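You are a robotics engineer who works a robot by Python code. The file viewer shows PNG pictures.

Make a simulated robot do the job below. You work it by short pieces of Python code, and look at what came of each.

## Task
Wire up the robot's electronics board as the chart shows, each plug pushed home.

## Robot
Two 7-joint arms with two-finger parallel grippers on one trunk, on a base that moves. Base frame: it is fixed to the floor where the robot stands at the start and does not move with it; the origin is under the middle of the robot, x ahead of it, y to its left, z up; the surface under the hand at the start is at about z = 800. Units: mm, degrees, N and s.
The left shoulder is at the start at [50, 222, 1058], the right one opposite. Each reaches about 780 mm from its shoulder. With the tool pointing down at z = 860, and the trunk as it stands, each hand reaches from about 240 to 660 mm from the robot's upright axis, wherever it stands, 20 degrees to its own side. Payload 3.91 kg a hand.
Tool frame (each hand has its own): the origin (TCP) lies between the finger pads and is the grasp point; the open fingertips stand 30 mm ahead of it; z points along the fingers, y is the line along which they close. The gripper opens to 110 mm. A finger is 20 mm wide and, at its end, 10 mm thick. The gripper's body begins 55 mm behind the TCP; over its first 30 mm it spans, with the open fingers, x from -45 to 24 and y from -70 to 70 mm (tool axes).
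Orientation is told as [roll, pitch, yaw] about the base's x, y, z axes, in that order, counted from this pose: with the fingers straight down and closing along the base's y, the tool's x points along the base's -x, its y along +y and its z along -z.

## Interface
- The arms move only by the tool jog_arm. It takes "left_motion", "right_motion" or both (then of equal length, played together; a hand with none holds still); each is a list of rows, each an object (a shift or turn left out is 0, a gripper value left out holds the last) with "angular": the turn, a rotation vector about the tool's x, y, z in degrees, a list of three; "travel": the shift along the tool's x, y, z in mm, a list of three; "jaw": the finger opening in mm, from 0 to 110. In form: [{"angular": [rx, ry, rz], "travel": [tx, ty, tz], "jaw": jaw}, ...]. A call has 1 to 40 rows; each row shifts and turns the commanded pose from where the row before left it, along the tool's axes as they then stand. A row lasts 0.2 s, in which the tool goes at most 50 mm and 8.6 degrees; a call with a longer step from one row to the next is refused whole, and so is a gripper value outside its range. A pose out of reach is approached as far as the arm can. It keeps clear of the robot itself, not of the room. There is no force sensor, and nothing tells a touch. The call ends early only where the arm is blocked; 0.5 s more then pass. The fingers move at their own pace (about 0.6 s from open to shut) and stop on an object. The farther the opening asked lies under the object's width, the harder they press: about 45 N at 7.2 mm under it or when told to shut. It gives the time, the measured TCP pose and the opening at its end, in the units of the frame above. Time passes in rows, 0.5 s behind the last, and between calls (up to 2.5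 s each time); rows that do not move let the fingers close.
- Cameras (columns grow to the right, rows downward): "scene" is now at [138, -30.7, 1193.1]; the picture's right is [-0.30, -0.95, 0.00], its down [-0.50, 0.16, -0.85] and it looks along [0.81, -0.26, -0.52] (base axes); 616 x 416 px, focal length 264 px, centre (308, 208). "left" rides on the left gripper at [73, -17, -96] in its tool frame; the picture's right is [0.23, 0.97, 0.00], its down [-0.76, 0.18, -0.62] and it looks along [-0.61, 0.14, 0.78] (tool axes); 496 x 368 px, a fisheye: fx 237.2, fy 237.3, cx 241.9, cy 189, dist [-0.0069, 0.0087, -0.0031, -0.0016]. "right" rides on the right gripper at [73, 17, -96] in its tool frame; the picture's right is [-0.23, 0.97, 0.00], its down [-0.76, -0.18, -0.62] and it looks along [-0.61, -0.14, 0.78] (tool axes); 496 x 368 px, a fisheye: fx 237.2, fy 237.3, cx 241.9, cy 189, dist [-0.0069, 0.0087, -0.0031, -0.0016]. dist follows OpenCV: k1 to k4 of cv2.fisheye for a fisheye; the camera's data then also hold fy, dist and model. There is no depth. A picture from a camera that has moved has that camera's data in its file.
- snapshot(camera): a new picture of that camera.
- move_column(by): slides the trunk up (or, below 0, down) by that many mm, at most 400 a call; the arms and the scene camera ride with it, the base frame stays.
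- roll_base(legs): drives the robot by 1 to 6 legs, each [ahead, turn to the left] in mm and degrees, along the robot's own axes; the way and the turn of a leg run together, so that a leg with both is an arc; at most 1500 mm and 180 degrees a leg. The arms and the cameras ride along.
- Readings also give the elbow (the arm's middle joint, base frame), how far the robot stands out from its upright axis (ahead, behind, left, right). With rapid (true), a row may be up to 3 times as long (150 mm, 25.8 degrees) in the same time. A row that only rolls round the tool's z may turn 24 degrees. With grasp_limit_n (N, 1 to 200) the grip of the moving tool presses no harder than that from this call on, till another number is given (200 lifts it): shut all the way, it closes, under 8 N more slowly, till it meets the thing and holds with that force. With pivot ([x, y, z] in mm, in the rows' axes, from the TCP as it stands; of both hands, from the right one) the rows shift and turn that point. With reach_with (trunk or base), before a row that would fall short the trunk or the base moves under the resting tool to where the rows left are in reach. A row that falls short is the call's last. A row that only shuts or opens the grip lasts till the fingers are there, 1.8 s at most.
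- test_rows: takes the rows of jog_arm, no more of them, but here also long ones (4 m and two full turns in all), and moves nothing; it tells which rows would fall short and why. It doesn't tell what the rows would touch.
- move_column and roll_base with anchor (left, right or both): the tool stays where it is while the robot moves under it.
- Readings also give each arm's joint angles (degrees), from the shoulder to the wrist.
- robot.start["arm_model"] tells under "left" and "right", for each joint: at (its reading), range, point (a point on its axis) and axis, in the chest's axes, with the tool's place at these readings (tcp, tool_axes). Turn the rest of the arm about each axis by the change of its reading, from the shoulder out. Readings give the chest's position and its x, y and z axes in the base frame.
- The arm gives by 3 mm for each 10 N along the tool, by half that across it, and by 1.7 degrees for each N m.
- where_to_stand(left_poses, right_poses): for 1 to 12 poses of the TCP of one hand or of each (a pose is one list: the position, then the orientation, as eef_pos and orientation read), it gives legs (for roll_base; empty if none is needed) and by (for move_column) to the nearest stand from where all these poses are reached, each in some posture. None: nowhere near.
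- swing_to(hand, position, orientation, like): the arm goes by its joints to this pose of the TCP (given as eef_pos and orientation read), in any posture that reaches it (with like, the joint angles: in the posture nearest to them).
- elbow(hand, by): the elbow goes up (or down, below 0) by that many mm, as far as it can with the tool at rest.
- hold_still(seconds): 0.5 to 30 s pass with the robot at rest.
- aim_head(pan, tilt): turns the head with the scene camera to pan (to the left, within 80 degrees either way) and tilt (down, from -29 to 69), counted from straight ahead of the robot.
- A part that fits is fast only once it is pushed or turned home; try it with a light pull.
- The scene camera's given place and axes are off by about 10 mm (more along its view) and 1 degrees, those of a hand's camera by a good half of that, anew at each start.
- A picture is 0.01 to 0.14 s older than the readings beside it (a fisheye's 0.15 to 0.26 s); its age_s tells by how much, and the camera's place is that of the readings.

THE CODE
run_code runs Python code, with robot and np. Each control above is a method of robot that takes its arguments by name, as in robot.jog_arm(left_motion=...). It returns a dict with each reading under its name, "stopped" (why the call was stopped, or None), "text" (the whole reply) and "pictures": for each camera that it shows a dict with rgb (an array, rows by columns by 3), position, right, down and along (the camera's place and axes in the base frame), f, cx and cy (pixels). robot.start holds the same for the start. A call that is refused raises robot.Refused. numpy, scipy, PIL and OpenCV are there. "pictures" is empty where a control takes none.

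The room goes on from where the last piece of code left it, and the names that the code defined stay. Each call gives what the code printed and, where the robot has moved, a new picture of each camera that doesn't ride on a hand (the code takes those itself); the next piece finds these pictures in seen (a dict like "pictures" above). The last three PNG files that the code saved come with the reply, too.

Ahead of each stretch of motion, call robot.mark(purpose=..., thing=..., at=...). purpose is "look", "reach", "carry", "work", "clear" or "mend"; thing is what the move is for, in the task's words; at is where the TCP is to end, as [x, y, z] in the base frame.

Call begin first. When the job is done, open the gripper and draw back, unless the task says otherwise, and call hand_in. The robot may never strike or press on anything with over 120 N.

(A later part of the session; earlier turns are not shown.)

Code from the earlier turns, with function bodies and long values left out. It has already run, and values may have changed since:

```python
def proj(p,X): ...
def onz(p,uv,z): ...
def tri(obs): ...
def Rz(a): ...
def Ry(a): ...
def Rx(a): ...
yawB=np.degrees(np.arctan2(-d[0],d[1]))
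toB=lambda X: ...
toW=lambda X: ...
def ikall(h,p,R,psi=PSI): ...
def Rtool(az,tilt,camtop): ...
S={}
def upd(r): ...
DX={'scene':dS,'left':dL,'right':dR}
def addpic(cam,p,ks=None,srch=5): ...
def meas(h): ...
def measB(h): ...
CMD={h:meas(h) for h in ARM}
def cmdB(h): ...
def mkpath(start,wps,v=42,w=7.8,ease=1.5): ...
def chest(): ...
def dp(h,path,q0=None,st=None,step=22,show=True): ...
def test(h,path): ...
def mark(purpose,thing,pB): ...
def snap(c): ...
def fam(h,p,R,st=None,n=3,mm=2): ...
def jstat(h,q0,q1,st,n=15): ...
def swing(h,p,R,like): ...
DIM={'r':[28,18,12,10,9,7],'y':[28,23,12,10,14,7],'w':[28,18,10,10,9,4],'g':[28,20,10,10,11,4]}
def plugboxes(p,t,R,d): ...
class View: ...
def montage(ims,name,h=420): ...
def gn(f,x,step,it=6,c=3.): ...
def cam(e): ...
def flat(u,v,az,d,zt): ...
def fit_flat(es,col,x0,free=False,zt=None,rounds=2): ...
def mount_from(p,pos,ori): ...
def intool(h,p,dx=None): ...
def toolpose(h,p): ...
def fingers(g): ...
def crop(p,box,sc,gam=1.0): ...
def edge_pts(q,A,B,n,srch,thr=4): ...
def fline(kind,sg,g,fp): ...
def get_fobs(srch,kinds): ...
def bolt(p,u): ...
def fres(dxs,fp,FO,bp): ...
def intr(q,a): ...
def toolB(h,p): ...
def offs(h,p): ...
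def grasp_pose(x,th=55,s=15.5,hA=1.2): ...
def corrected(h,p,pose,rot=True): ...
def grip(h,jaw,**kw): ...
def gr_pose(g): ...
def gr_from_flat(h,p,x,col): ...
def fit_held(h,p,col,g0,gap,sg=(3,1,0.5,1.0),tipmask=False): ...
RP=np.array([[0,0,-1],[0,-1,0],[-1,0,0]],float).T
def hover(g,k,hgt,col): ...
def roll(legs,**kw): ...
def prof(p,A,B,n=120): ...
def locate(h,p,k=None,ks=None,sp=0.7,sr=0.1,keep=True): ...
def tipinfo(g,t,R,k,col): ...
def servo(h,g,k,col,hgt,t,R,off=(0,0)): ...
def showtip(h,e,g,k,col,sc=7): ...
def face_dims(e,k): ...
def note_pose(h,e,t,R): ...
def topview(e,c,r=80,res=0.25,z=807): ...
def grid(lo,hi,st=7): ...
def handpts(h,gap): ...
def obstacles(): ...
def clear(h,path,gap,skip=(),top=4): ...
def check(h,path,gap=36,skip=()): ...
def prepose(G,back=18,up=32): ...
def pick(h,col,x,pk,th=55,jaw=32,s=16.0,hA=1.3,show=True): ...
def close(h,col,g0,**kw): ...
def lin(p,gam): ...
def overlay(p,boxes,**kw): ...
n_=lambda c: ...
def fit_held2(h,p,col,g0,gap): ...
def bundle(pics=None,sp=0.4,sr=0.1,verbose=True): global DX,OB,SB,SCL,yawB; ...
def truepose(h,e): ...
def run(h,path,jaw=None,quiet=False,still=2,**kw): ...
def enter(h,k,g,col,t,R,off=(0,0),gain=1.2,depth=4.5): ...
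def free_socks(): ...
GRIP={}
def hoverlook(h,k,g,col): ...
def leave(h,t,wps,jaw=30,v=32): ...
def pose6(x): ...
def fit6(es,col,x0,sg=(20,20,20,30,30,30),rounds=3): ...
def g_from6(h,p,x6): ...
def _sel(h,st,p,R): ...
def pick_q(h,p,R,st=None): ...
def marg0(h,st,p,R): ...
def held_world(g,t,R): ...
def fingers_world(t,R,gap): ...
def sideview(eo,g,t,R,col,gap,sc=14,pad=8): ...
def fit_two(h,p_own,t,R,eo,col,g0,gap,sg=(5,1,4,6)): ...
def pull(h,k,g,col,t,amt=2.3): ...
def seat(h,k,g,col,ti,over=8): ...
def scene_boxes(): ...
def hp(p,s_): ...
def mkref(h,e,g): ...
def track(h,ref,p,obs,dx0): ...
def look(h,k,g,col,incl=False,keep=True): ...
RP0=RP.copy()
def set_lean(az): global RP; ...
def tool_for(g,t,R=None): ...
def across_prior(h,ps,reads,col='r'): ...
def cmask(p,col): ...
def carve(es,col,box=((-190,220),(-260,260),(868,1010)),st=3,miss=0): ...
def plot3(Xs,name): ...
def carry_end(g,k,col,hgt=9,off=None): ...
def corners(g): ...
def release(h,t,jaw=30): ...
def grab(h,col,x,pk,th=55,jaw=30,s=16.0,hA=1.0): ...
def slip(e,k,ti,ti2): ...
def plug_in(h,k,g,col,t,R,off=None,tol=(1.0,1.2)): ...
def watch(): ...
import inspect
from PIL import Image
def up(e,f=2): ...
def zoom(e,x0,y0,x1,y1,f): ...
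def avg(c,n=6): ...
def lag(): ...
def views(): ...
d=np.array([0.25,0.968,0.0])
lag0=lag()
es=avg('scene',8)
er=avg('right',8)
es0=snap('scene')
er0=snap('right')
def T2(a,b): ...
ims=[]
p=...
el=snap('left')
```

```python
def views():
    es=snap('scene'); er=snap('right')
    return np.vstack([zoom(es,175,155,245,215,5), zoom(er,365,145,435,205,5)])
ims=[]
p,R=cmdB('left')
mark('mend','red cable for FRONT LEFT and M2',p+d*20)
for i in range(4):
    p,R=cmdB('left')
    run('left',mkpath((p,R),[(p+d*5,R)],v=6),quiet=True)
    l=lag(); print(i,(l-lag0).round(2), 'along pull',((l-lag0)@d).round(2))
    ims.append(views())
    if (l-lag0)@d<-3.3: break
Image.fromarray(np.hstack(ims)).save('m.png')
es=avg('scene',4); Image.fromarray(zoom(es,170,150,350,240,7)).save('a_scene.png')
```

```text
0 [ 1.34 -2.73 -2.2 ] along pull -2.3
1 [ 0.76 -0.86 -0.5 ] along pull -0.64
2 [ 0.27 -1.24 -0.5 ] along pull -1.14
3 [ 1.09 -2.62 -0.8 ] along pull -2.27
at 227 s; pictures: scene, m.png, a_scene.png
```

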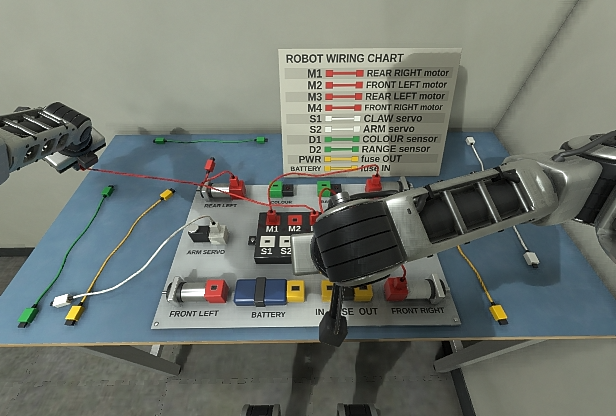

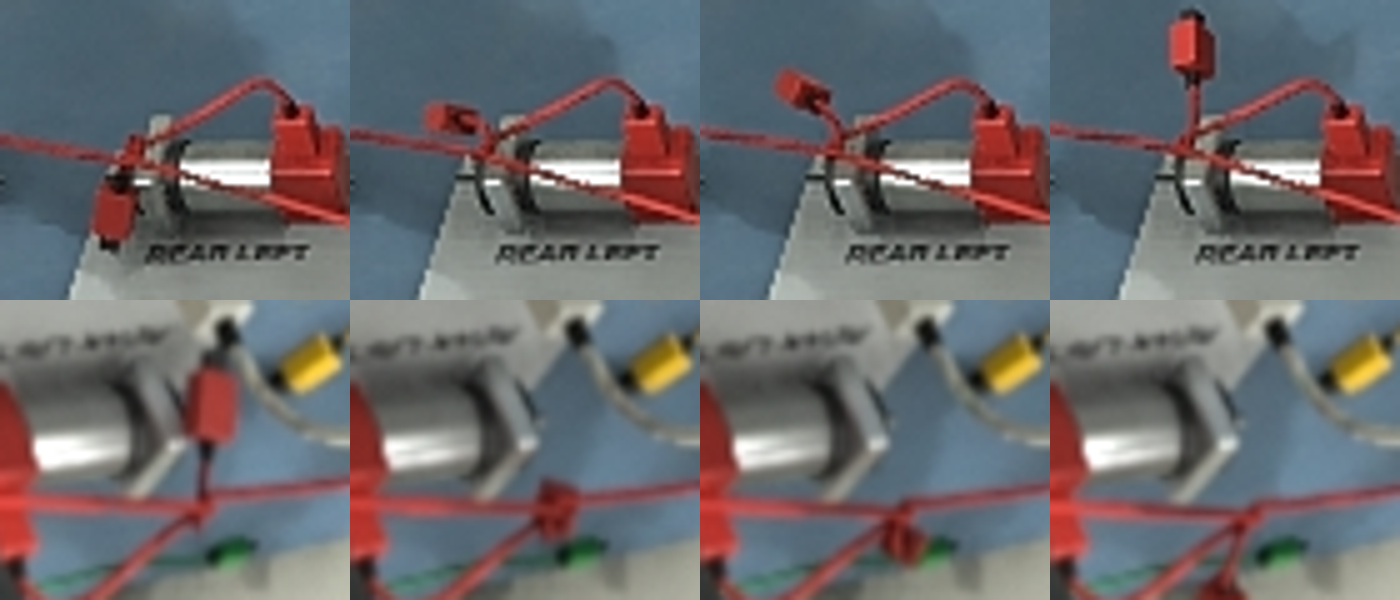

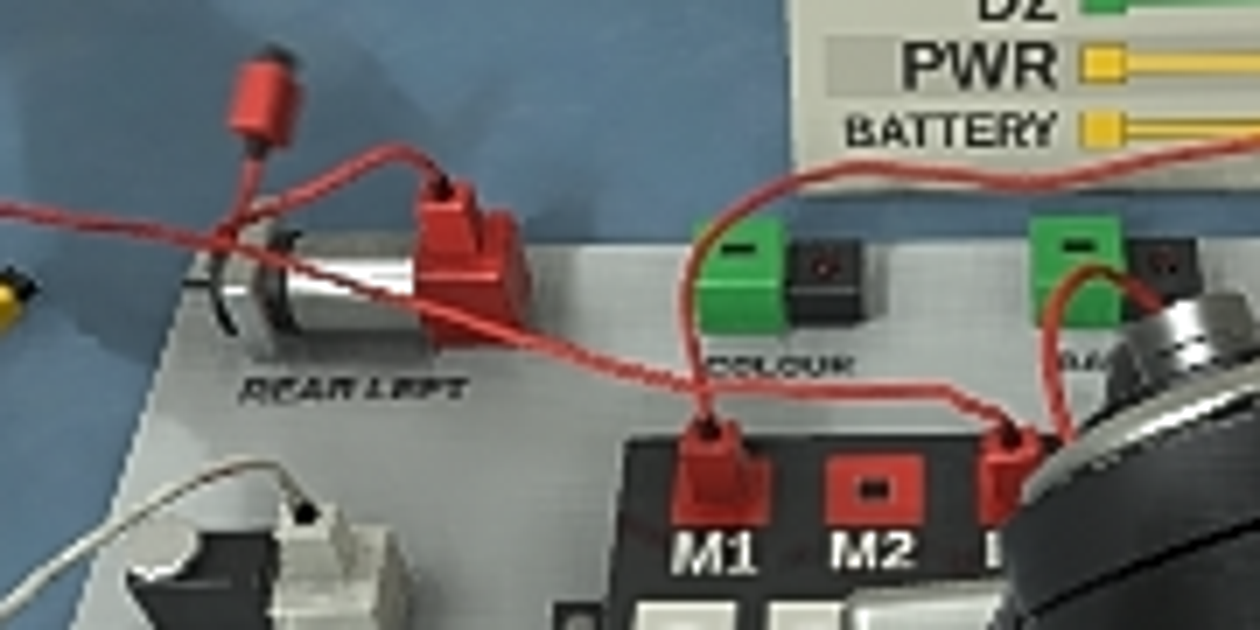

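```python
ims=[]
p,R=cmdB('left')
mark('mend','red cable for FRONT LEFT and M2',p+d*24)
for i in range(4):
    p,R=cmdB('left')
    run('left',mkpath((p,R),[(p+d*6,R)],v=6),quiet=True)
    l=lag(); print(i,(l-lag0).round(2), 'along pull',((l-lag0)@d).round(2))
    ims.append(views())
    if (l-lag0)@d<-3.5: break
Image.fromarray(np.hstack(ims)).save('m.png')
es=avg('scene',4); Image.fromarray(zoom(es,150,150,330,240,7)).save('a_scene.png')
print(cmdB('left')[0])
```

```text
0 [ 0.19 -0.71 -1.9 ] along pull -0.64
1 [-1.86 -2.21 -1.4 ] along pull -2.6
2 [-3.38 -7.92 -1.4 ] along pull -8.51
[187.61844803 572.07083186 876.20302247]
at 230 s; pictures: scene, m.png, a_scene.png
```

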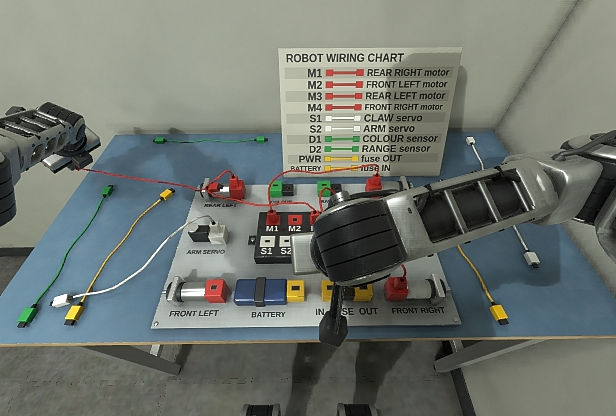

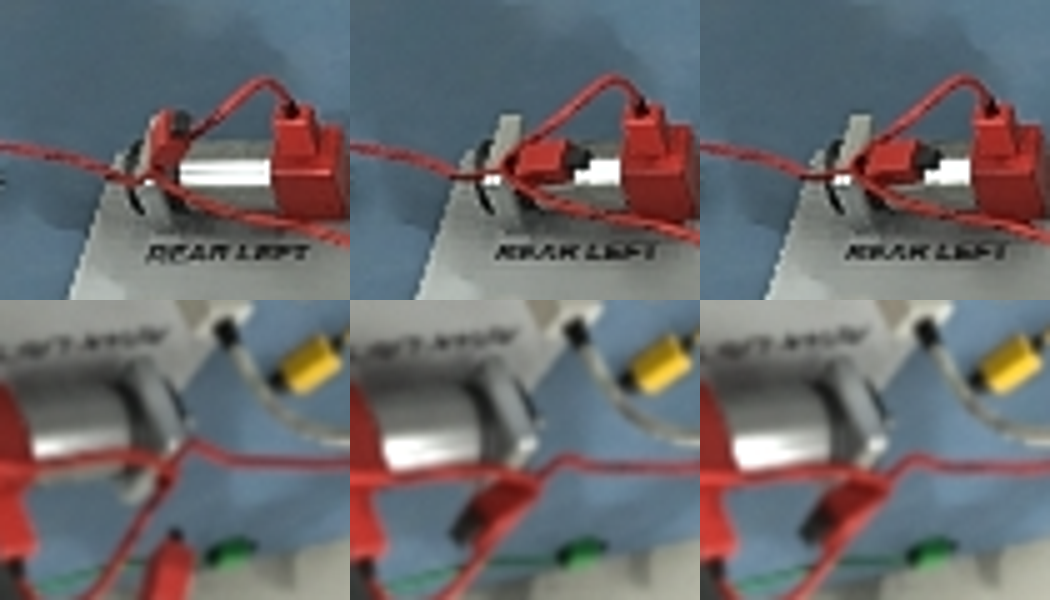

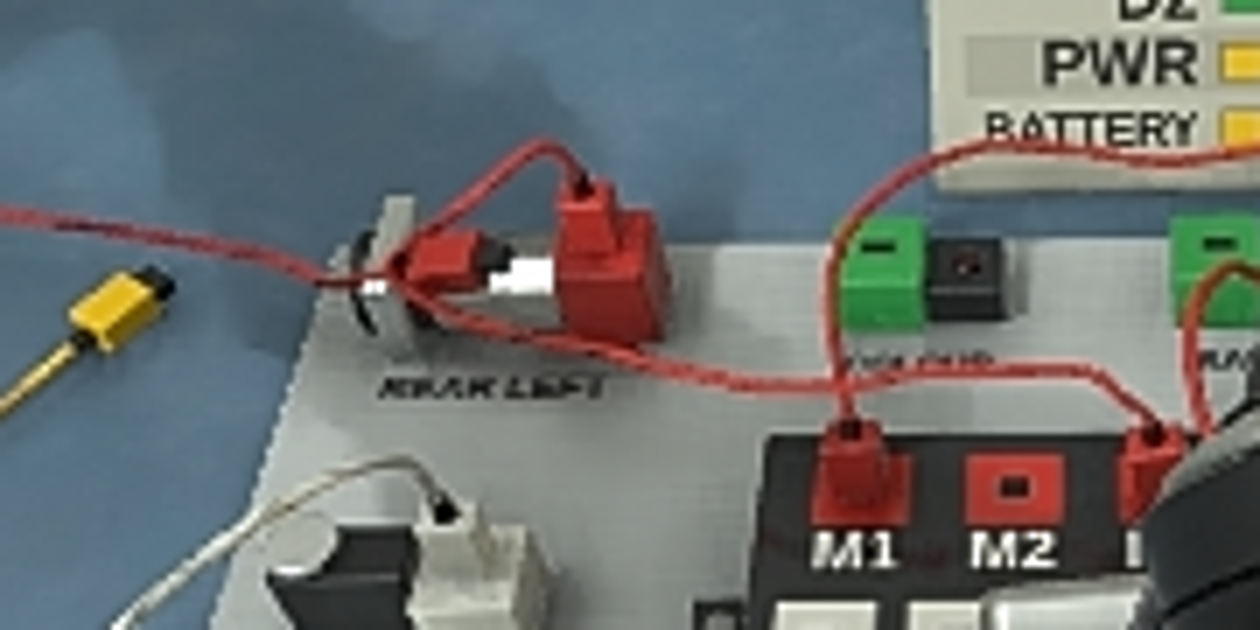

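```python
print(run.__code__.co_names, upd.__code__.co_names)
print(S['left'].keys() if 'left' in S else S.keys())
print(S.get('text','')[:1500])
print(CMD['left'], meas('left'))
```

```text
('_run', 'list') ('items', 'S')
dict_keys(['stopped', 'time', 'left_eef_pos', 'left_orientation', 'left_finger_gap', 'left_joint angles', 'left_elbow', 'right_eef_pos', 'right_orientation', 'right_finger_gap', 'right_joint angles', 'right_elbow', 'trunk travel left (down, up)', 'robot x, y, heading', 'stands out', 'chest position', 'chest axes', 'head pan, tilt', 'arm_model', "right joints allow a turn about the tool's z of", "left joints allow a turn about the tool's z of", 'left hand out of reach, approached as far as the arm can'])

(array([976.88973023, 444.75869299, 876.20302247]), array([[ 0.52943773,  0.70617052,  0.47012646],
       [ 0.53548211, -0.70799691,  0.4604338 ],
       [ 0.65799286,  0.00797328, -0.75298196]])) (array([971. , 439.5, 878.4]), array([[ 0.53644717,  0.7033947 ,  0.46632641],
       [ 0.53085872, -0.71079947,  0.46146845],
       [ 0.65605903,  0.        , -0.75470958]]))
at 230 s; pictures: none, as the robot has not moved
```

```python
def views():
    es=snap('scene'); er=snap('right')
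    return np.vstack([zoom(es,165,155,245,215,4), zoom(er,355,140,435,200,4)])
ims=[]
d2=np.array([-0.68,0.73,0.1])
p,R=cmdB('left')
mark('mend','red cable for FRONT LEFT and M2',p+d2*50)
for i,st in enumerate([20,10,10,10]):
    p,R=cmdB('left')
    run('left',mkpath((p,R),[(p+d2*st,R)],v=8),quiet=True)
    l=lag(); print(i,(l-lag0).round(2), 'along pull',((l-lag0)@d).round(2),S['stopped'])
    ims.append(views())
    if i==0: lag1=l
    if (l-lag1)@d<-2.5: break
Image.fromarray(np.hstack(ims)).save('m.png')
es=avg('scene',4); Image.fromarray(zoom(es,150,150,330,240,7)).save('a_scene.png')
print(cmdB('left')[0],measB('left')[0])
```

```text
0 [-2.37 -6.24 -0.9 ] along pull -6.64 None
1 [-3.15 -5.86 -1.  ] along pull -6.45 None
2 [-3.21 -6.93 -2.1 ] along pull -7.51 None
3 [-2.23 -5.76 -1.1 ] along pull -6.13 None
[153.61844803 608.57083186 881.20302247] [150.46210414 604.11466453 883.7       ]
at 235 s; pictures: scene, m.png, a_scene.png
```

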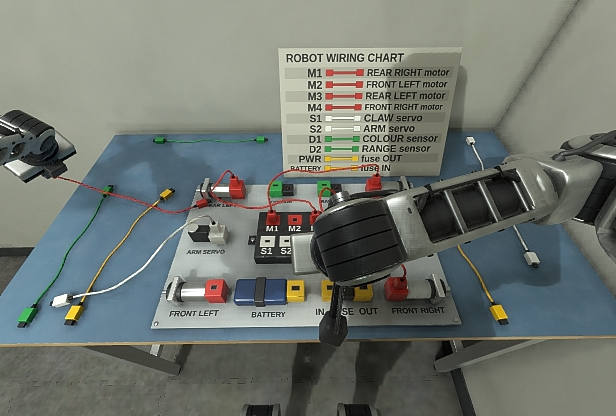

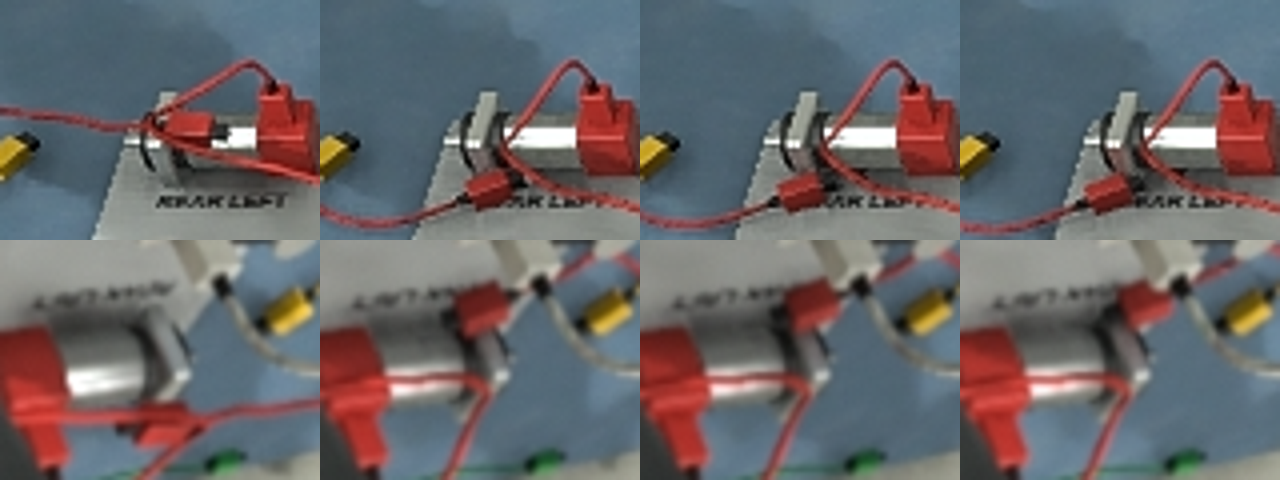

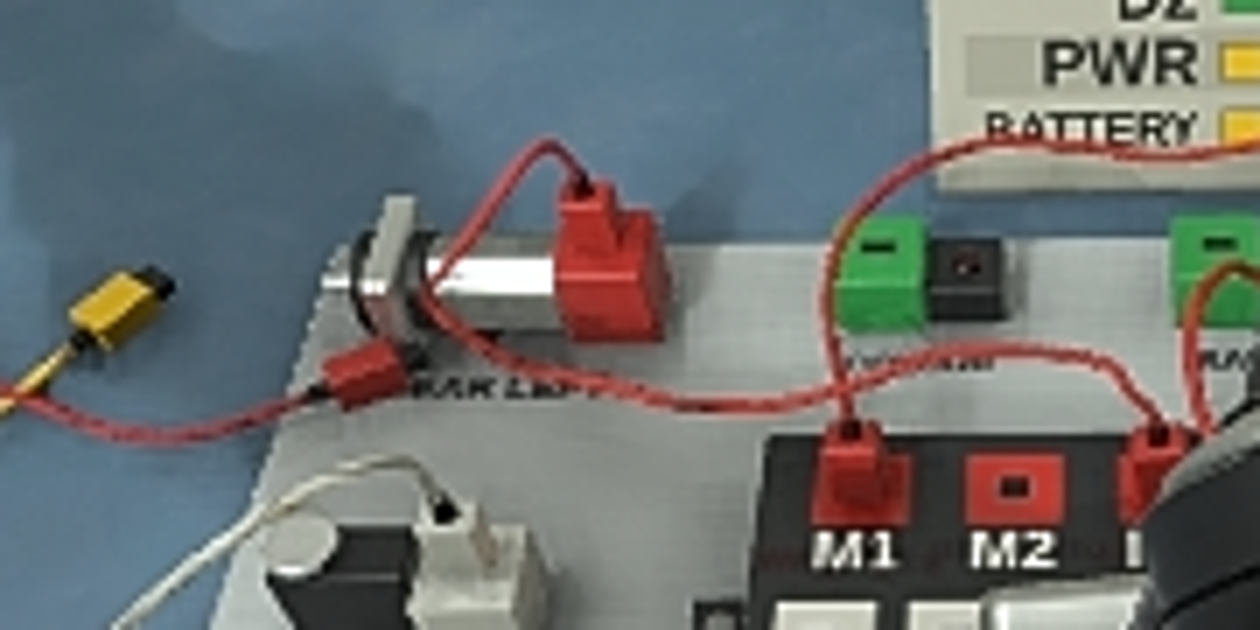

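```python
# resync commanded pose
pm,Rm=measB('left'); pc,Rc=cmdB('left')
newp=pm-np.array([-0.9,0.5,2.5])
CMD['left']=(toW(newp),CMD['left'][1])
print(cmdB('left')[0], chest())
print(S['left_joint angles'],S['right_joint angles'])
am=robot.start['arm_model']['left']
print([ (j['range']) for j in am['joints']] if 'joints' in am else am.keys())
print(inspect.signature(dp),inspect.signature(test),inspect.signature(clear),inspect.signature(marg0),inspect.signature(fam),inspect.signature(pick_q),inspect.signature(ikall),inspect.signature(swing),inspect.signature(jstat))
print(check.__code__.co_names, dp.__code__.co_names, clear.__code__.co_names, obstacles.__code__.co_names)
```

```text
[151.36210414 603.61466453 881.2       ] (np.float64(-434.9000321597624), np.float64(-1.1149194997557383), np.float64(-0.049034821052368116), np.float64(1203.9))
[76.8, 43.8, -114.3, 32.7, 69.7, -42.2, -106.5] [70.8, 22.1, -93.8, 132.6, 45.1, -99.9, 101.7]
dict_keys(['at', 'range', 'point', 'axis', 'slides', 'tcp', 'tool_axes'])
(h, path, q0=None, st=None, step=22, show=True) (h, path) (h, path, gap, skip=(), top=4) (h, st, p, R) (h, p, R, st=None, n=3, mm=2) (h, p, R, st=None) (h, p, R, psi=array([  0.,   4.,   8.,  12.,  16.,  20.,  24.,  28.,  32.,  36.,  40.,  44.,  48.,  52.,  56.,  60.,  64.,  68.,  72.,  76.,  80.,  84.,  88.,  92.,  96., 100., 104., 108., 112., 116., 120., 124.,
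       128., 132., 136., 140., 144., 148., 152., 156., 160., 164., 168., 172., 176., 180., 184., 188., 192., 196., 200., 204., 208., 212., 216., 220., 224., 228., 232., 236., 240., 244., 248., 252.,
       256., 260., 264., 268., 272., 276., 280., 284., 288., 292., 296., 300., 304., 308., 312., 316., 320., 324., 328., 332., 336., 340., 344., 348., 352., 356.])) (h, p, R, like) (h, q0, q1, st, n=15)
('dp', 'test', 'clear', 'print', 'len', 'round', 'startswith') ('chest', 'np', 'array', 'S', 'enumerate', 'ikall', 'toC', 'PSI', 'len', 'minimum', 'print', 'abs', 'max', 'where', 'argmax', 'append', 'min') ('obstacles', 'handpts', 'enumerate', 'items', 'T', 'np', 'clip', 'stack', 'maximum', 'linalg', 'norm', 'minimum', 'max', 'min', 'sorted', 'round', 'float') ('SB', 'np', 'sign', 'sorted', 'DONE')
at 235 s; pictures: none, as the robot has not moved
```

```python
print(np.array(am['range']))
gL=GRIP['left']['g']; print(gL, GRIP['left'].keys())
p0,R0=cmdB('left')
def Rs(psi,t):
    # signed tilt: cable side faces azimuth psi; t>0 insertion-like (camera below), t<0 pick-like (camera on top)
    return Rtool(psi,t,False) if t>=0 else Rtool(psi+180,-t,True)
print(np.abs(Rs(-120,-41)-R0).max(), np.abs(Rs(-90,1e-6)-Rs(-90,-1e-6)).max())
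for endp,psi,t in [((-60,120,1300),-90,40),((-60,120,1300),-70,40),((-60,120,1330),-90,49),((0,120,1330),-90,49),((0,120,1330),-70,49)]:
    wps=[(np.array([135,565,1010.]),Rs(-110,-20)),(np.array([105,450,1130.]),Rs(-100,10)),(np.array([85,320,1230.]),Rs(-92,32)),(np.array([60,260,1300.]),Rs(psi,t)),(np.array(endp,float),Rs(psi,t))]
    path=mkpath((p0,R0),wps,v=35)
    print(endp,psi,t,len(path))
    try: check('left',path)
    except Exception as ex: print(ex)
```

```text
[[ -66.  170.]
 [ -23.  147.]
 [-147.  147.]
 [   2.  144.]
 [-164.  164.]
 [-115.  115.]
 [-172.  172.]]
[ 32.19616292   0.56468751 -28.34441906  41.2         41.2       ] dict_keys(['g', 'col', 'pc', 'pg'])
1.6283168877626562 3.025244622693879e-08
(-60, 120, 1300) -90 40 34
dp: broken at 0 of 34
34 rows; margin -98 | left hand would fall short: row 8, 9, 10, 11, 12, 13, 14, 15, 16 (row 8: joint 7 at its end (1 is at the shoulder); short by 7.0 mm and 6.0 degrees; another posture of the arm reaches the last pose; with reach_with the robot looks | [('finger', 'table', 51.7, 0), ('body', 'table', 91.4, 1), ('wrist', 'table', 134.0, 0), ('cam', 'table', 185.2, 0)]
(-60, 120, 1300) -70 40 34
dp: broken at 0 of 34
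34 rows; margin -98 | left hand would fall short: row 8, 9, 10, 11, 12, 13, 14, 15 (row 8: joint 7 at its end (1 is at the shoulder); short by 8.0 mm and 6.0 degrees; another posture of the arm reaches the last pose; with reach_with the robot looks for | [('finger', 'table', 51.7, 0), ('body', 'table', 91.4, 1), ('wrist', 'table', 134.0, 0), ('cam', 'table', 185.2, 0)]
(-60, 120, 1330) -90 49 34
dp: broken at 0 of 34
34 rows; margin -98 | left hand would fall short: row 8, 9, 10, 11, 12, 13, 14, 15 (row 8: joint 7 at its end (1 is at the shoulder); short by 7.0 mm and 6.0 degrees; another posture of the arm reaches the last pose; with reach_with the robot looks for | [('finger', 'table', 51.7, 0), ('body', 'table', 91.4, 1), ('wrist', 'table', 134.0, 0), ('cam', 'table', 185.2, 0)]
(0, 120, 1330) -90 49 33
dp: broken at 0 of 33
33 rows; margin -98 | left hand would fall short: row 8, 9, 10, 11, 12, 13, 14, 15 (row 8: joint 7 at its end (1 is at the shoulder); short by 7.0 mm and 6.0 degrees; another posture of the arm reaches the last pose; with reach_with the robot looks for | [('finger', 'table', 51.7, 0), ('body', 'table', 91.4, 1), ('wrist', 'table', 134.0, 0), ('cam', 'table', 185.2, 0)]
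(0, 120, 1330) -70 49 34
dp: broken at 0 of 34
34 rows; margin -98 | left hand would fall short: row 8, 9, 10, 11, 12, 13, 14, 15, 16, 33, 34 (row 8: joint 7 at its end (1 is at the shoulder); short by 7.0 mm and 6.0 degrees; another posture of the arm reaches the last pose; with reach_with the rob | [('finger', 'table', 51.7, 0), ('body', 'table', 91.4, 1), ('wrist', 'table', 134.0, 0), ('cam', 'table', 185.2, 0)]
at 235 s; pictures: scene
```

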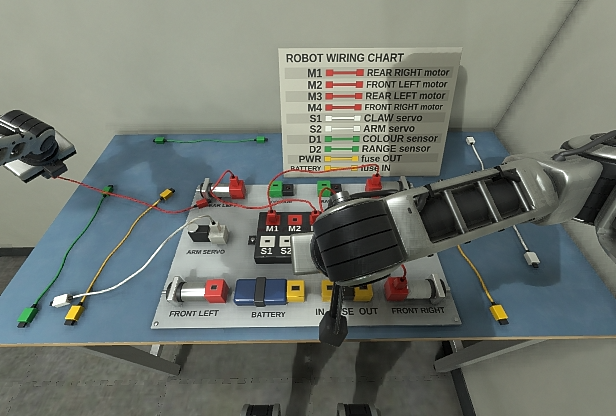

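```python
import types,dis
def gl_used(f):
    out=set()
    def rec(c):
        for ins in dis.get_instructions(c):
            if ins.opname=='LOAD_GLOBAL': out.add(ins.argval)
        for k in c.co_consts:
            if isinstance(k,types.CodeType): rec(k)
    rec(f.__code__); return out
USED={}
for k_,v_ in list(globals().items()):
    fs=[]
    if isinstance(v_,types.FunctionType) and v_.__globals__ is globals(): fs=[v_]
    elif isinstance(v_,type) and v_.__module__ in ('__main__','builtins',None) or (isinstance(v_,type) and k_ in('Arm','View')): fs=[m for m in vars(v_).values() if isinstance(m,types.FunctionType)]
    for f_ in fs:
        for n in gl_used(f_):
            if n in globals() and not callable(globals()[n]) and not isinstance(globals()[n],types.ModuleType): USED.setdefault(n,[]).append(k_)
for n,v_ in USED.items(): print(n,v_[:6])
```

```text
R0 ['ori2R', 'R2ori', 'ikall', 'Rtool']
names ['res']
ci ['res']
yawB ['toB', 'toW', 'stand', 'bundle', 'measB', 'cmdB']
OB ['toB', 'toW', 'bundle']
RNG ['ikall']
F_ ['ikall']
E_ ['ikall']
near ['report']
socks ['report', 'addpic', 'bundle', 'f', 'look', 'free_socks']
SB ['report', 'fit_hole', 'bundle', 'hover', 'locate', 'tipinfo']
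far ['report']
ARM ['report', 'jpath', 'jstat', 'column', 'roll']
S ['upd', 'stand', 'meas', 'chest', 'dp', 'swing']
COL ['fit_hole']
HOLE ['fit_hole', 'showtip']
PICS ['addpic', 'bundle', 'locate', 'seat', 'plug_in', '_pi']
DX ['addpic', 'bundle', 'cam', 'intool', 'locate', 'track']
SCL ['bundle']
gi ['bundle']
GRP ['bundle', 'scene_boxes']
NOM ['bundle']
CAMS ['bundle']
FW ['bundle']
FPRIOR ['bundle']
CMD ['cmdB', 'swing', 'column', 'roll', '_run', 'release']
PSI ['dp', 'fam', '_sel']
robot ['test', 'mark', 'snap', 'swing', 'column', 'grip']
HANDPTS ['jstat']
FACES ['render', 'showtip', '_ov']
SIG ['View']
ZT ['fit_flat', 'grasp_pose', 'gr_from_flat', 'grab', 'B']
DIM ['fit_flat', 'gr_from_flat', 'fit_held', 'hover', 'tipinfo', 'servo']
MNT ['intool', 'toolpose']
FL_ ['fline']
FPICS ['get_fobs']
fp ['get_fobs']
BOLT ['fres']
P ['fres']
REF ['f', 'look']
DONE ['f', 'obstacles', 'look', 'free_socks', 'plug_in', 'scene_boxes']
RP ['tool_for', 'tipinfo']
h ['prof', 'carry_end']
FACE ['face_dims']
LOG ['note_pose']
ZE ['across_prior']
TOFF ['carry_end', 'plug_in', '_pi']
FREE ['release', 'plug_in', '_pi']
GRIP ['grab']
NAME ['plug_in', '_pi']
SEAT ['plug_in', '_pi']
CN ['plug_in', '_pi']
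c_ ['B']
ZB ['scene_boxes', 'mkref']
RP0 ['set_lean']
es0 ['T2']
er0 ['T2']
at 235 s; pictures: none, as the robot has not moved
```

```python
R0=np.diag([-1.,1.,-1.])
print(np.abs(Rtool(5,25,False)-cmdB('right')[1]).max(), np.abs(Rs(-120,-41)-cmdB('left')[1]).max())
pa,Ra=cmdB('left')
for endp,psi,t in [((-60,120,1300),-90,40),((-60,120,1300),-70,40),((-60,120,1330),-90,49),((0,120,1330),-90,49),((0,120,1330),-70,49)]:
    wps=[(np.array([135,565,1010.]),Rs(-110,-20)),(np.array([105,450,1130.]),Rs(-100,10)),(np.array([85,320,1230.]),Rs(-92,32)),(np.array([60,260,1300.]),Rs(psi,t)),(np.array(endp,float),Rs(psi,t))]
    path=mkpath((pa,Ra),wps,v=35)
    print(endp,psi,t,len(path))
    try: check('left',path)
    except Exception as ex: print(ex)
```

```text
2.220446049250313e-16 0.00797327590909852
(-60, 120, 1300) -90 40 24
24 rows; margin 12 | every row is in reach | [('finger', 'table', 64.7, 0), ('body', 'table', 107.6, 0), ('wrist', 'table', 151.6, 0), ('cam', 'table', 198.7, 0)]
(-60, 120, 1300) -70 40 24
24 rows; margin 12 | every row is in reach | [('finger', 'table', 64.8, 0), ('body', 'table', 107.8, 0), ('wrist', 'table', 151.8, 0), ('cam', 'table', 198.8, 0)]
(-60, 120, 1330) -90 49 24
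24 rows; margin 12 | every row is in reach | [('finger', 'table', 64.7, 0), ('body', 'table', 107.6, 0), ('wrist', 'table', 151.6, 0), ('cam', 'table', 198.7, 0)]
(0, 120, 1330) -90 49 23
23 rows; margin 12 | every row is in reach | [('finger', 'table', 64.7, 0), ('body', 'table', 107.7, 0), ('wrist', 'table', 151.7, 0), ('cam', 'table', 198.7, 0)]
(0, 120, 1330) -70 49 24
24 rows; margin 12 | every row is in reach | [('finger', 'table', 64.6, 0), ('body', 'table', 107.5, 0), ('wrist', 'table', 151.5, 0), ('cam', 'table', 198.6, 0)]
at 235 s; pictures: scene
```

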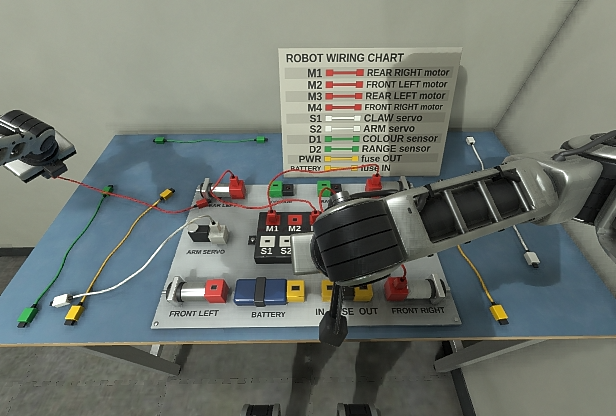

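```python
pa,Ra=cmdB('left')
wps=[(np.array([135,570,1010.]),Rs(-110,-20)),(np.array([105,460,1120.]),Rs(-100,10)),(np.array([85,350,1200.]),Rs(-92,32)),(np.array([70,300,1330.]),Rs(-90,42))]
path=mkpath((pa,Ra),wps,v=32)
check('left',path)
mark('carry','red cable for FRONT LEFT and M2',wps[-1][0])
run('left',path)
robot.hold_still(seconds=1.0)
es=snap('scene'); Image.fromarray(up(es,2)).save('a_scene.png')
```

```text
20 rows; margin 6 | every row is in reach | [('finger', 'table', 63.8, 0), ('body', 'table', 106.5, 0), ('wrist', 'table', 150.4, 0), ('cam', 'table', 197.8, 0)]
left at [  70.7  299.7 1332.1] err [ 0.7 -0.3  2.1] [-0.   0.4 -0.2] gap 12.0 q [119, 39, -85, 36, 132, -116, -69] zc 1202.6
at 241 s; pictures: scene, a_scene.png
```

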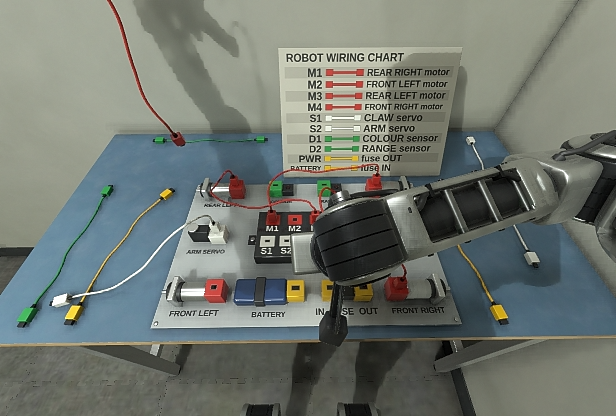

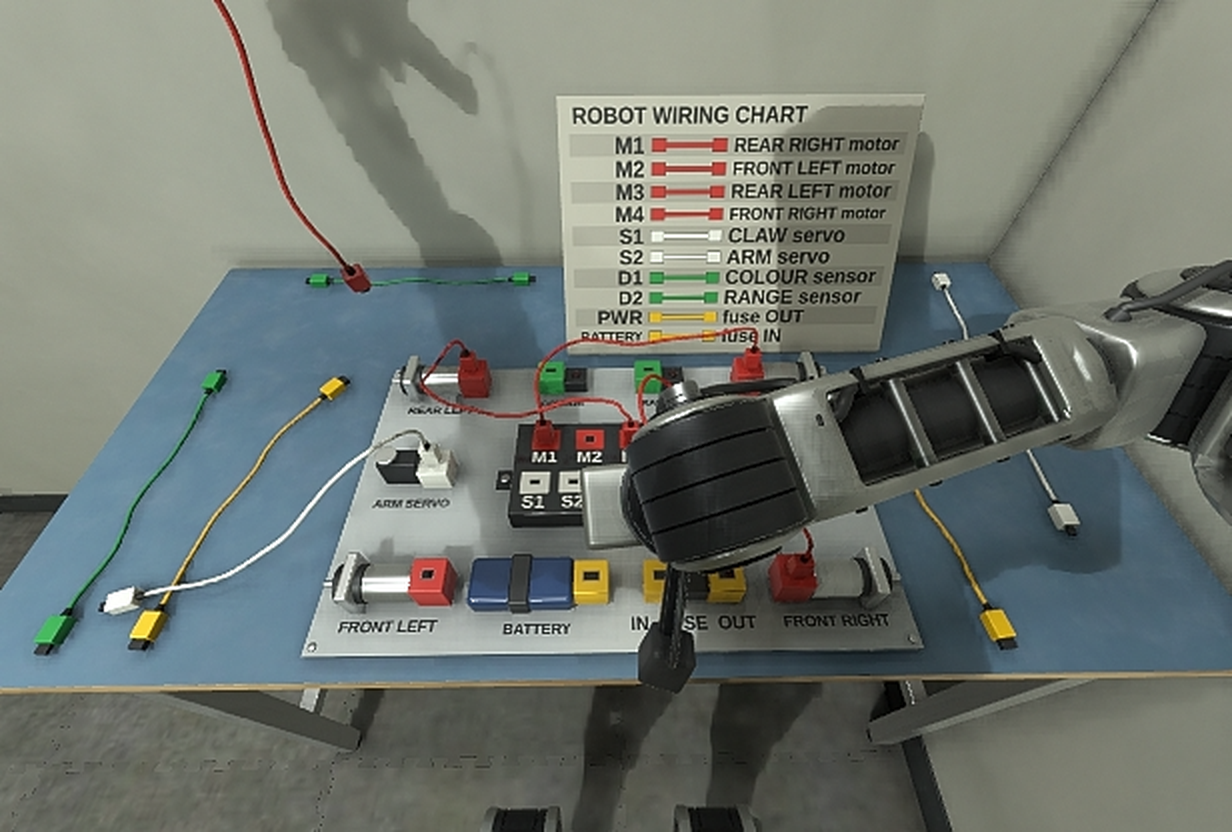

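```python
es=snap('scene'); er=snap('right'); el=snap('left')
Image.fromarray(up(er,2)).save('a_right.png'); Image.fromarray(up(el,2)).save('a_left.png')
Image.fromarray(zoom(es,140,100,220,160,12)).save('a_scene.png')
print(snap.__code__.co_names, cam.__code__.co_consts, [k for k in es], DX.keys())
import dis; dis.dis(cam)
dis.dis(snap)
```

```text
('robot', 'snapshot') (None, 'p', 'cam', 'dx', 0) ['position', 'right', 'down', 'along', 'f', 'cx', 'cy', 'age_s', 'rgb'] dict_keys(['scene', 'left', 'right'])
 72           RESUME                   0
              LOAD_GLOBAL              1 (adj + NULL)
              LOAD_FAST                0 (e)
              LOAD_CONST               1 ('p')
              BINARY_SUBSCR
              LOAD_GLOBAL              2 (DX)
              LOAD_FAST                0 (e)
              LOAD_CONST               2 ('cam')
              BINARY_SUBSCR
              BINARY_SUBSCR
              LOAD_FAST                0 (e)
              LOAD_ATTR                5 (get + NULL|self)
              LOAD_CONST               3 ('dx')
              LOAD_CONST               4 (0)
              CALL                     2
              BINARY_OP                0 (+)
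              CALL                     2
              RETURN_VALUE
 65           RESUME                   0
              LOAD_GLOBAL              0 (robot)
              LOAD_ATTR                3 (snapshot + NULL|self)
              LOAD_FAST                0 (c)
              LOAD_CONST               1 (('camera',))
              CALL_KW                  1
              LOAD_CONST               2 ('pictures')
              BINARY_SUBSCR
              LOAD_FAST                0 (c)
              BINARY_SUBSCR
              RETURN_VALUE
at 241 s; pictures: a_right.png, a_left.png, a_scene.png
```

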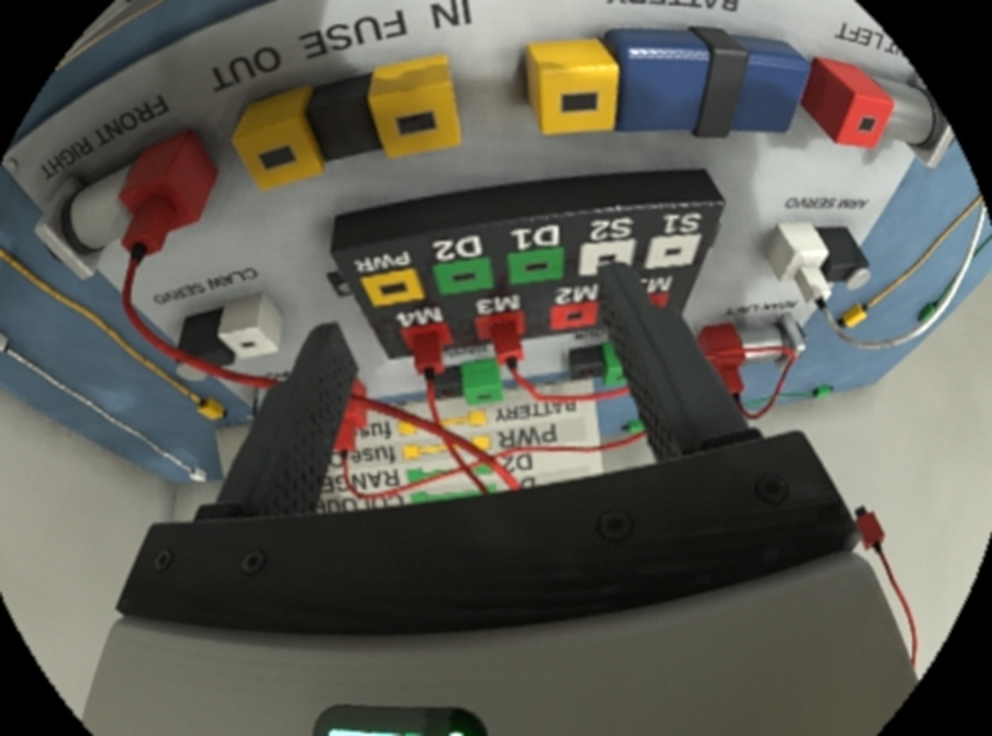

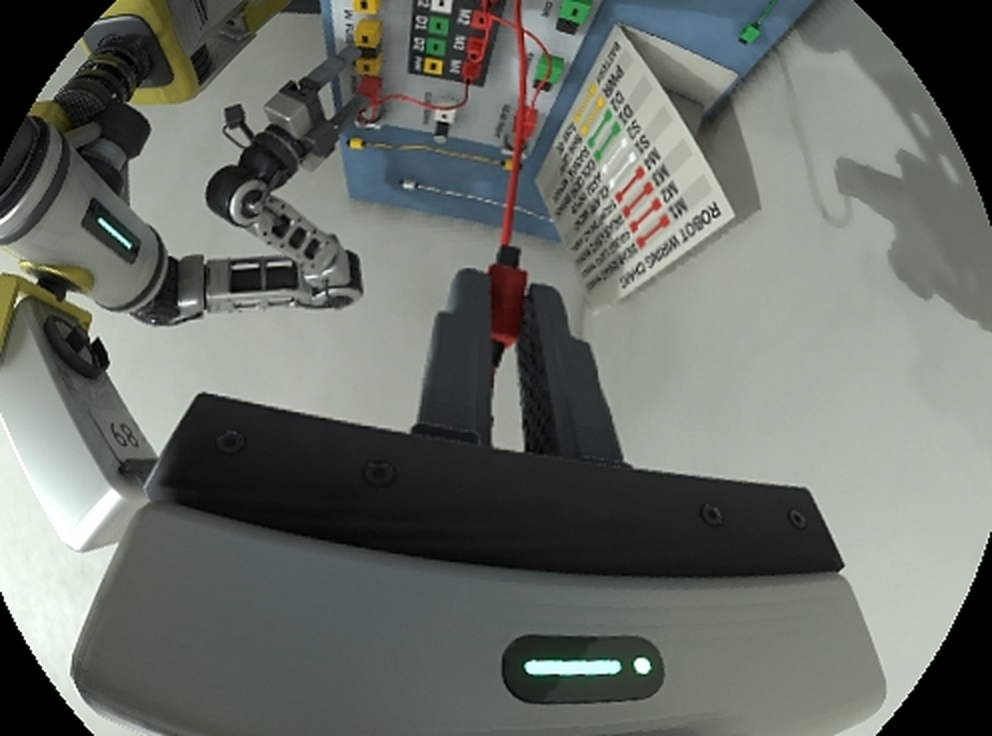

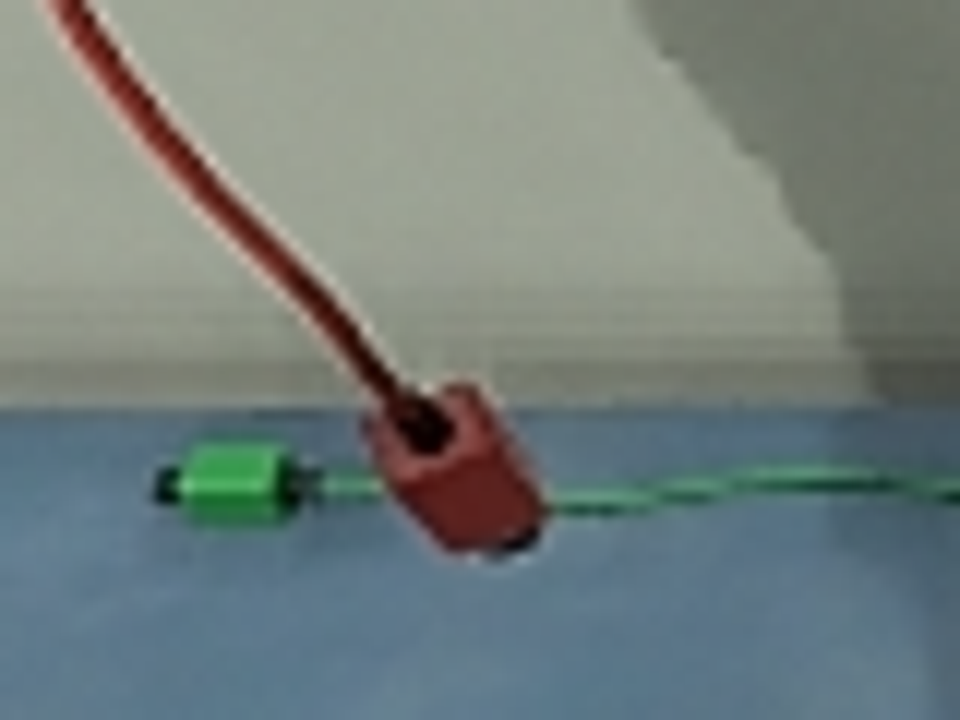

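```python
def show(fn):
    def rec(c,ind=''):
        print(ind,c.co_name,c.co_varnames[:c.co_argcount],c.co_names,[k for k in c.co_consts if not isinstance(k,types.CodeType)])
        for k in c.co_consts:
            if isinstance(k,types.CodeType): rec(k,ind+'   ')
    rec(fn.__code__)
for fn in [fit6,pose6,g_from6,gr_pose,plugboxes,fit_two,sideview,held_world,View.__init__,gn,grasp_pose,prepose,grab,tool_for,set_lean,locate,truepose,toolB,addpic]: show(fn)
print(pose6([0,0,0,0,0,0])); print(pose6([0,0,0,0,30,0])); print(pose6([0,0,0,0,0,30])); print(gr_pose([16,0,0,55,55])); print(DIM); print(RP0, RP)
```

```text
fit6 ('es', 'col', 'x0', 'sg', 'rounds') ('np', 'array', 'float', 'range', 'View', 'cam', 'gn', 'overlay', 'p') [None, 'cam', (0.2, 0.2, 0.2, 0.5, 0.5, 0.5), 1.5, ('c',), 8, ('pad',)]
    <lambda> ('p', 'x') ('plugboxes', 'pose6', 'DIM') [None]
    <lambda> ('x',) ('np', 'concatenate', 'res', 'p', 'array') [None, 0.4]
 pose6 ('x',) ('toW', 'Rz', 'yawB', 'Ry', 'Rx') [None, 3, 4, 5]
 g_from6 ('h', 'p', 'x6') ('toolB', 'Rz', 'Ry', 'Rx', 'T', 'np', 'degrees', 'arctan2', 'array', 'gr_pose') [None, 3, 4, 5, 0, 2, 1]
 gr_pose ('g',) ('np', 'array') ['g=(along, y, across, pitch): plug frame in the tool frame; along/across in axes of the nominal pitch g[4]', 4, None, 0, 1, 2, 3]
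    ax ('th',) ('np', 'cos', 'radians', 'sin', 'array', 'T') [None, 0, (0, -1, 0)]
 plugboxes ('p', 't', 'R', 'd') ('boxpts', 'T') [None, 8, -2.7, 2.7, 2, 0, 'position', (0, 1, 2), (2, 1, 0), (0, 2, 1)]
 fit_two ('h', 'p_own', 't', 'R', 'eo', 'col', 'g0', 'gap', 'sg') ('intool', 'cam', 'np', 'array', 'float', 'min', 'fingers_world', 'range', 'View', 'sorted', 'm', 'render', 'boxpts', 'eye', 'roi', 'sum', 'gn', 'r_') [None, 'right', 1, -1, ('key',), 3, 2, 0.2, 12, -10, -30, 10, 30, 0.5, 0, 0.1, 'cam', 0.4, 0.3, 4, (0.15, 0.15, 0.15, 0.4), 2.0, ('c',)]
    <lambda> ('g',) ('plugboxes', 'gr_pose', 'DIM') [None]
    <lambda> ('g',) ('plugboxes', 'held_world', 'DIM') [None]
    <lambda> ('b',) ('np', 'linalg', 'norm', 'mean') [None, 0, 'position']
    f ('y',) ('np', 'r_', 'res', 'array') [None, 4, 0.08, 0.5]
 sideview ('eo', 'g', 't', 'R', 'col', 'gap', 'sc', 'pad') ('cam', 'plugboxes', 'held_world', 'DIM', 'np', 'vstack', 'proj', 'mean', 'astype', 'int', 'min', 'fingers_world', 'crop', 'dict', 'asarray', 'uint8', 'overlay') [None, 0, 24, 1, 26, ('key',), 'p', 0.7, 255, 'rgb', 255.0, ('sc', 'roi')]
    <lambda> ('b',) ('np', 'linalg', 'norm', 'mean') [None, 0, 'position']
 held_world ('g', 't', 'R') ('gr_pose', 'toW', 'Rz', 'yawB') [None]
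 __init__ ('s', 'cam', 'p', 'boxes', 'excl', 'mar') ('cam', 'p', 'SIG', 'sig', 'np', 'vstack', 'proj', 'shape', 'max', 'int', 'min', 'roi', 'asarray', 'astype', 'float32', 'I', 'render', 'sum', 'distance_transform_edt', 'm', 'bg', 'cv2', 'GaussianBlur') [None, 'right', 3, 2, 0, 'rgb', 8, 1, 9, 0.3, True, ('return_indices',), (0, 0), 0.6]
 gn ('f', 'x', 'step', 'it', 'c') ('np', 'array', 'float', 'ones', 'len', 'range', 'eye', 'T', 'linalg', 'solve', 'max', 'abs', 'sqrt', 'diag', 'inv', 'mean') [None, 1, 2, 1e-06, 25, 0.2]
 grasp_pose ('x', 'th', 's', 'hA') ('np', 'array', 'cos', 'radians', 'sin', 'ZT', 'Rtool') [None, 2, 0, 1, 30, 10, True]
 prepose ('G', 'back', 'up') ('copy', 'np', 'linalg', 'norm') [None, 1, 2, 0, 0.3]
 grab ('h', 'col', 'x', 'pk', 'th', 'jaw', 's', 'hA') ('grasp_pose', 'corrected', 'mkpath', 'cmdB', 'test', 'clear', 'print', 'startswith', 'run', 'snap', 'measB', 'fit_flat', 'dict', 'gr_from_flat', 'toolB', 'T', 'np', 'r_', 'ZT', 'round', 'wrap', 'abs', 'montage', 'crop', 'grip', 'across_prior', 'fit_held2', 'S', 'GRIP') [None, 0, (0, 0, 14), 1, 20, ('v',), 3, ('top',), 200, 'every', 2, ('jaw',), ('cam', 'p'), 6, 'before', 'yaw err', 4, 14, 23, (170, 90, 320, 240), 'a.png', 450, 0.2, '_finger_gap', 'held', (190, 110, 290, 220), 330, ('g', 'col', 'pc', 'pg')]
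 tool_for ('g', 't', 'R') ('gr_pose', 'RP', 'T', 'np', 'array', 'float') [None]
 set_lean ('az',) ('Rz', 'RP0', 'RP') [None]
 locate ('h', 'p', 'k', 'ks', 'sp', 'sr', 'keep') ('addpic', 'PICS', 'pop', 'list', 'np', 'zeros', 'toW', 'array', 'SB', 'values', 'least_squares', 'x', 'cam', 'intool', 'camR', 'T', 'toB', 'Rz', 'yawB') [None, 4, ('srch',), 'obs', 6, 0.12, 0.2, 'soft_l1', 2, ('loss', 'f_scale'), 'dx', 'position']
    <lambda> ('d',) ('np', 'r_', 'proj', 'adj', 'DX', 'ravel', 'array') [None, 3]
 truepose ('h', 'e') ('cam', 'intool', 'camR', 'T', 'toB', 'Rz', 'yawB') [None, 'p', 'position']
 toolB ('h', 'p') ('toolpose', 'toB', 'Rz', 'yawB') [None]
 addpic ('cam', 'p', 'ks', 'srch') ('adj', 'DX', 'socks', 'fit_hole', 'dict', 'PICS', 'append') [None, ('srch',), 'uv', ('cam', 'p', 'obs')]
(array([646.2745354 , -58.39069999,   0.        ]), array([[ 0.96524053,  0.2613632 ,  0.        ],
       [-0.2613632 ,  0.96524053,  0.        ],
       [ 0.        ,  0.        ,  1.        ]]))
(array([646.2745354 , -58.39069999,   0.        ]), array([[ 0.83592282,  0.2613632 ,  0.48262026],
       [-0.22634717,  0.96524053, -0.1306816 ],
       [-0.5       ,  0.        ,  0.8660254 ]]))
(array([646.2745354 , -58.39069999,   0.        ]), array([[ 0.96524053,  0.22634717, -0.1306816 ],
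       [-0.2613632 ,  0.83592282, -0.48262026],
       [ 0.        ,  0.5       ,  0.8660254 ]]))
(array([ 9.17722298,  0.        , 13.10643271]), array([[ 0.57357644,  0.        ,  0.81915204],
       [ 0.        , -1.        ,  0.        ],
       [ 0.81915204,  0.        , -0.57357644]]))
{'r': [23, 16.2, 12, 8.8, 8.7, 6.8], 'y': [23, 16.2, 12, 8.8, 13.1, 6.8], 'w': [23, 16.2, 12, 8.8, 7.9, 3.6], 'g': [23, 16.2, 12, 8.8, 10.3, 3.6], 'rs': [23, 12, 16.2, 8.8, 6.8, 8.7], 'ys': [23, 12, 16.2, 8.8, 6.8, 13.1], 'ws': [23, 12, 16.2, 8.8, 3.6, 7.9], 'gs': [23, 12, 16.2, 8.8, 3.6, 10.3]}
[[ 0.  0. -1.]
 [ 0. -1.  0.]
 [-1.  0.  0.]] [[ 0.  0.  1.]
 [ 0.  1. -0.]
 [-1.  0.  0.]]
at 241 s; pictures: none, as the robot has not moved
```

```python
print(GRIP['right']['g'], gr_pose(GRIP['right']['g'])[0])
G_=grasp_pose(np.array([0,0,0.]),55,16,1.0); print(G_)
bx=plugboxes({'position':np.array([0,0,500.])},np.zeros(3),np.eye(3),DIM['r'])
for b in bx: print(type(b), np.array(b[0]).min(0), np.array(b[0]).max(0), b[1:] )
def E(c,n=1):
    return {'cam':c,'p':(snap(c) if n==1 else avg(c,n))}
def RH(x): return Rx(x[3])@Ry(x[4])@Rz(x[5])@RP0
def poseH(x): return toW(np.array(x[:3],float)), Rz(yawB)@RH(x)
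def fitH(es,col,x0,sg=(20,20,20,25,25,60),rounds=3):
    global pose6
    keep=pose6
    try:
        pose6=poseH
        return fit6(es,col,x0,sg=sg,rounds=rounds)
    finally: pose6=keep
eS=E('scene',4); eR=E('right',4)
X=tri([(cam(eS),(140+460/12-.5,100+480/12-.5)),(cam(eR),(870/2,528/2))]); X=X[0] if isinstance(X,tuple) else X
X=toB(X); print(X)
outs=[]
for yaw in (0,45,90,135):
    x,sd,im_=fitH([eS,eR],'r',[*(X+[0,0,-11]),0,0,yaw]); print(np.round(x,1),np.round(sd,1)); outs+=im_
montage(outs,'m.png',170)
```

```text
[ 36.83561602   0.30231216 -17.51728044  62.08880856  62.08880856] [ 1.76327231  0.30231216 40.75056554]
(array([-34.83879697,   0.        , 827.89881353]), array([[ 0.57357644, -0.        ,  0.81915204],
       [-0.        , -1.        , -0.        ],
       [ 0.81915204,  0.        , -0.57357644]]))
<class 'tuple'> [-31.   -2.7  -2.7] [-23.    2.7   2.7] (array([[1., 0., 0.],
       [0., 1., 0.],
       [0., 0., 1.]]),)
<class 'tuple'> [ 0.   -4.35 -3.4 ] [8.8  4.35 3.4 ] (array([[1., 0., 0.],
       [0., 1., 0.],
       [0., 0., 1.]]),)
<class 'tuple'> [-23.   -8.1  -6. ] [0.  8.1 6. ] (array([[1., 0., 0.],
       [0., 1., 0.],
       [0., 0., 1.]]),)
[  78.68150972  228.29956366 1014.33396128]
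[  80.1  227.8 1005.2    7.9  -19.   -25.4] [0.2 0.1 0.1 0.4 0.4 0.6]
[  81.1  227.2 1005.7    5.4  -24.3   47. ] [0.2 0.1 0.1 0.3 0.4 0.4]
[  82.   227.  1005.9    5.   -24.7  104.7] [0.2 0.1 0.1 0.4 0.4 0.7]
[  80.3  228.1 1005.2    8.1  -19.5  154.3] [0.2 0.1 0.1 0.4 0.4 0.7]
at 241 s; pictures: m.png
```

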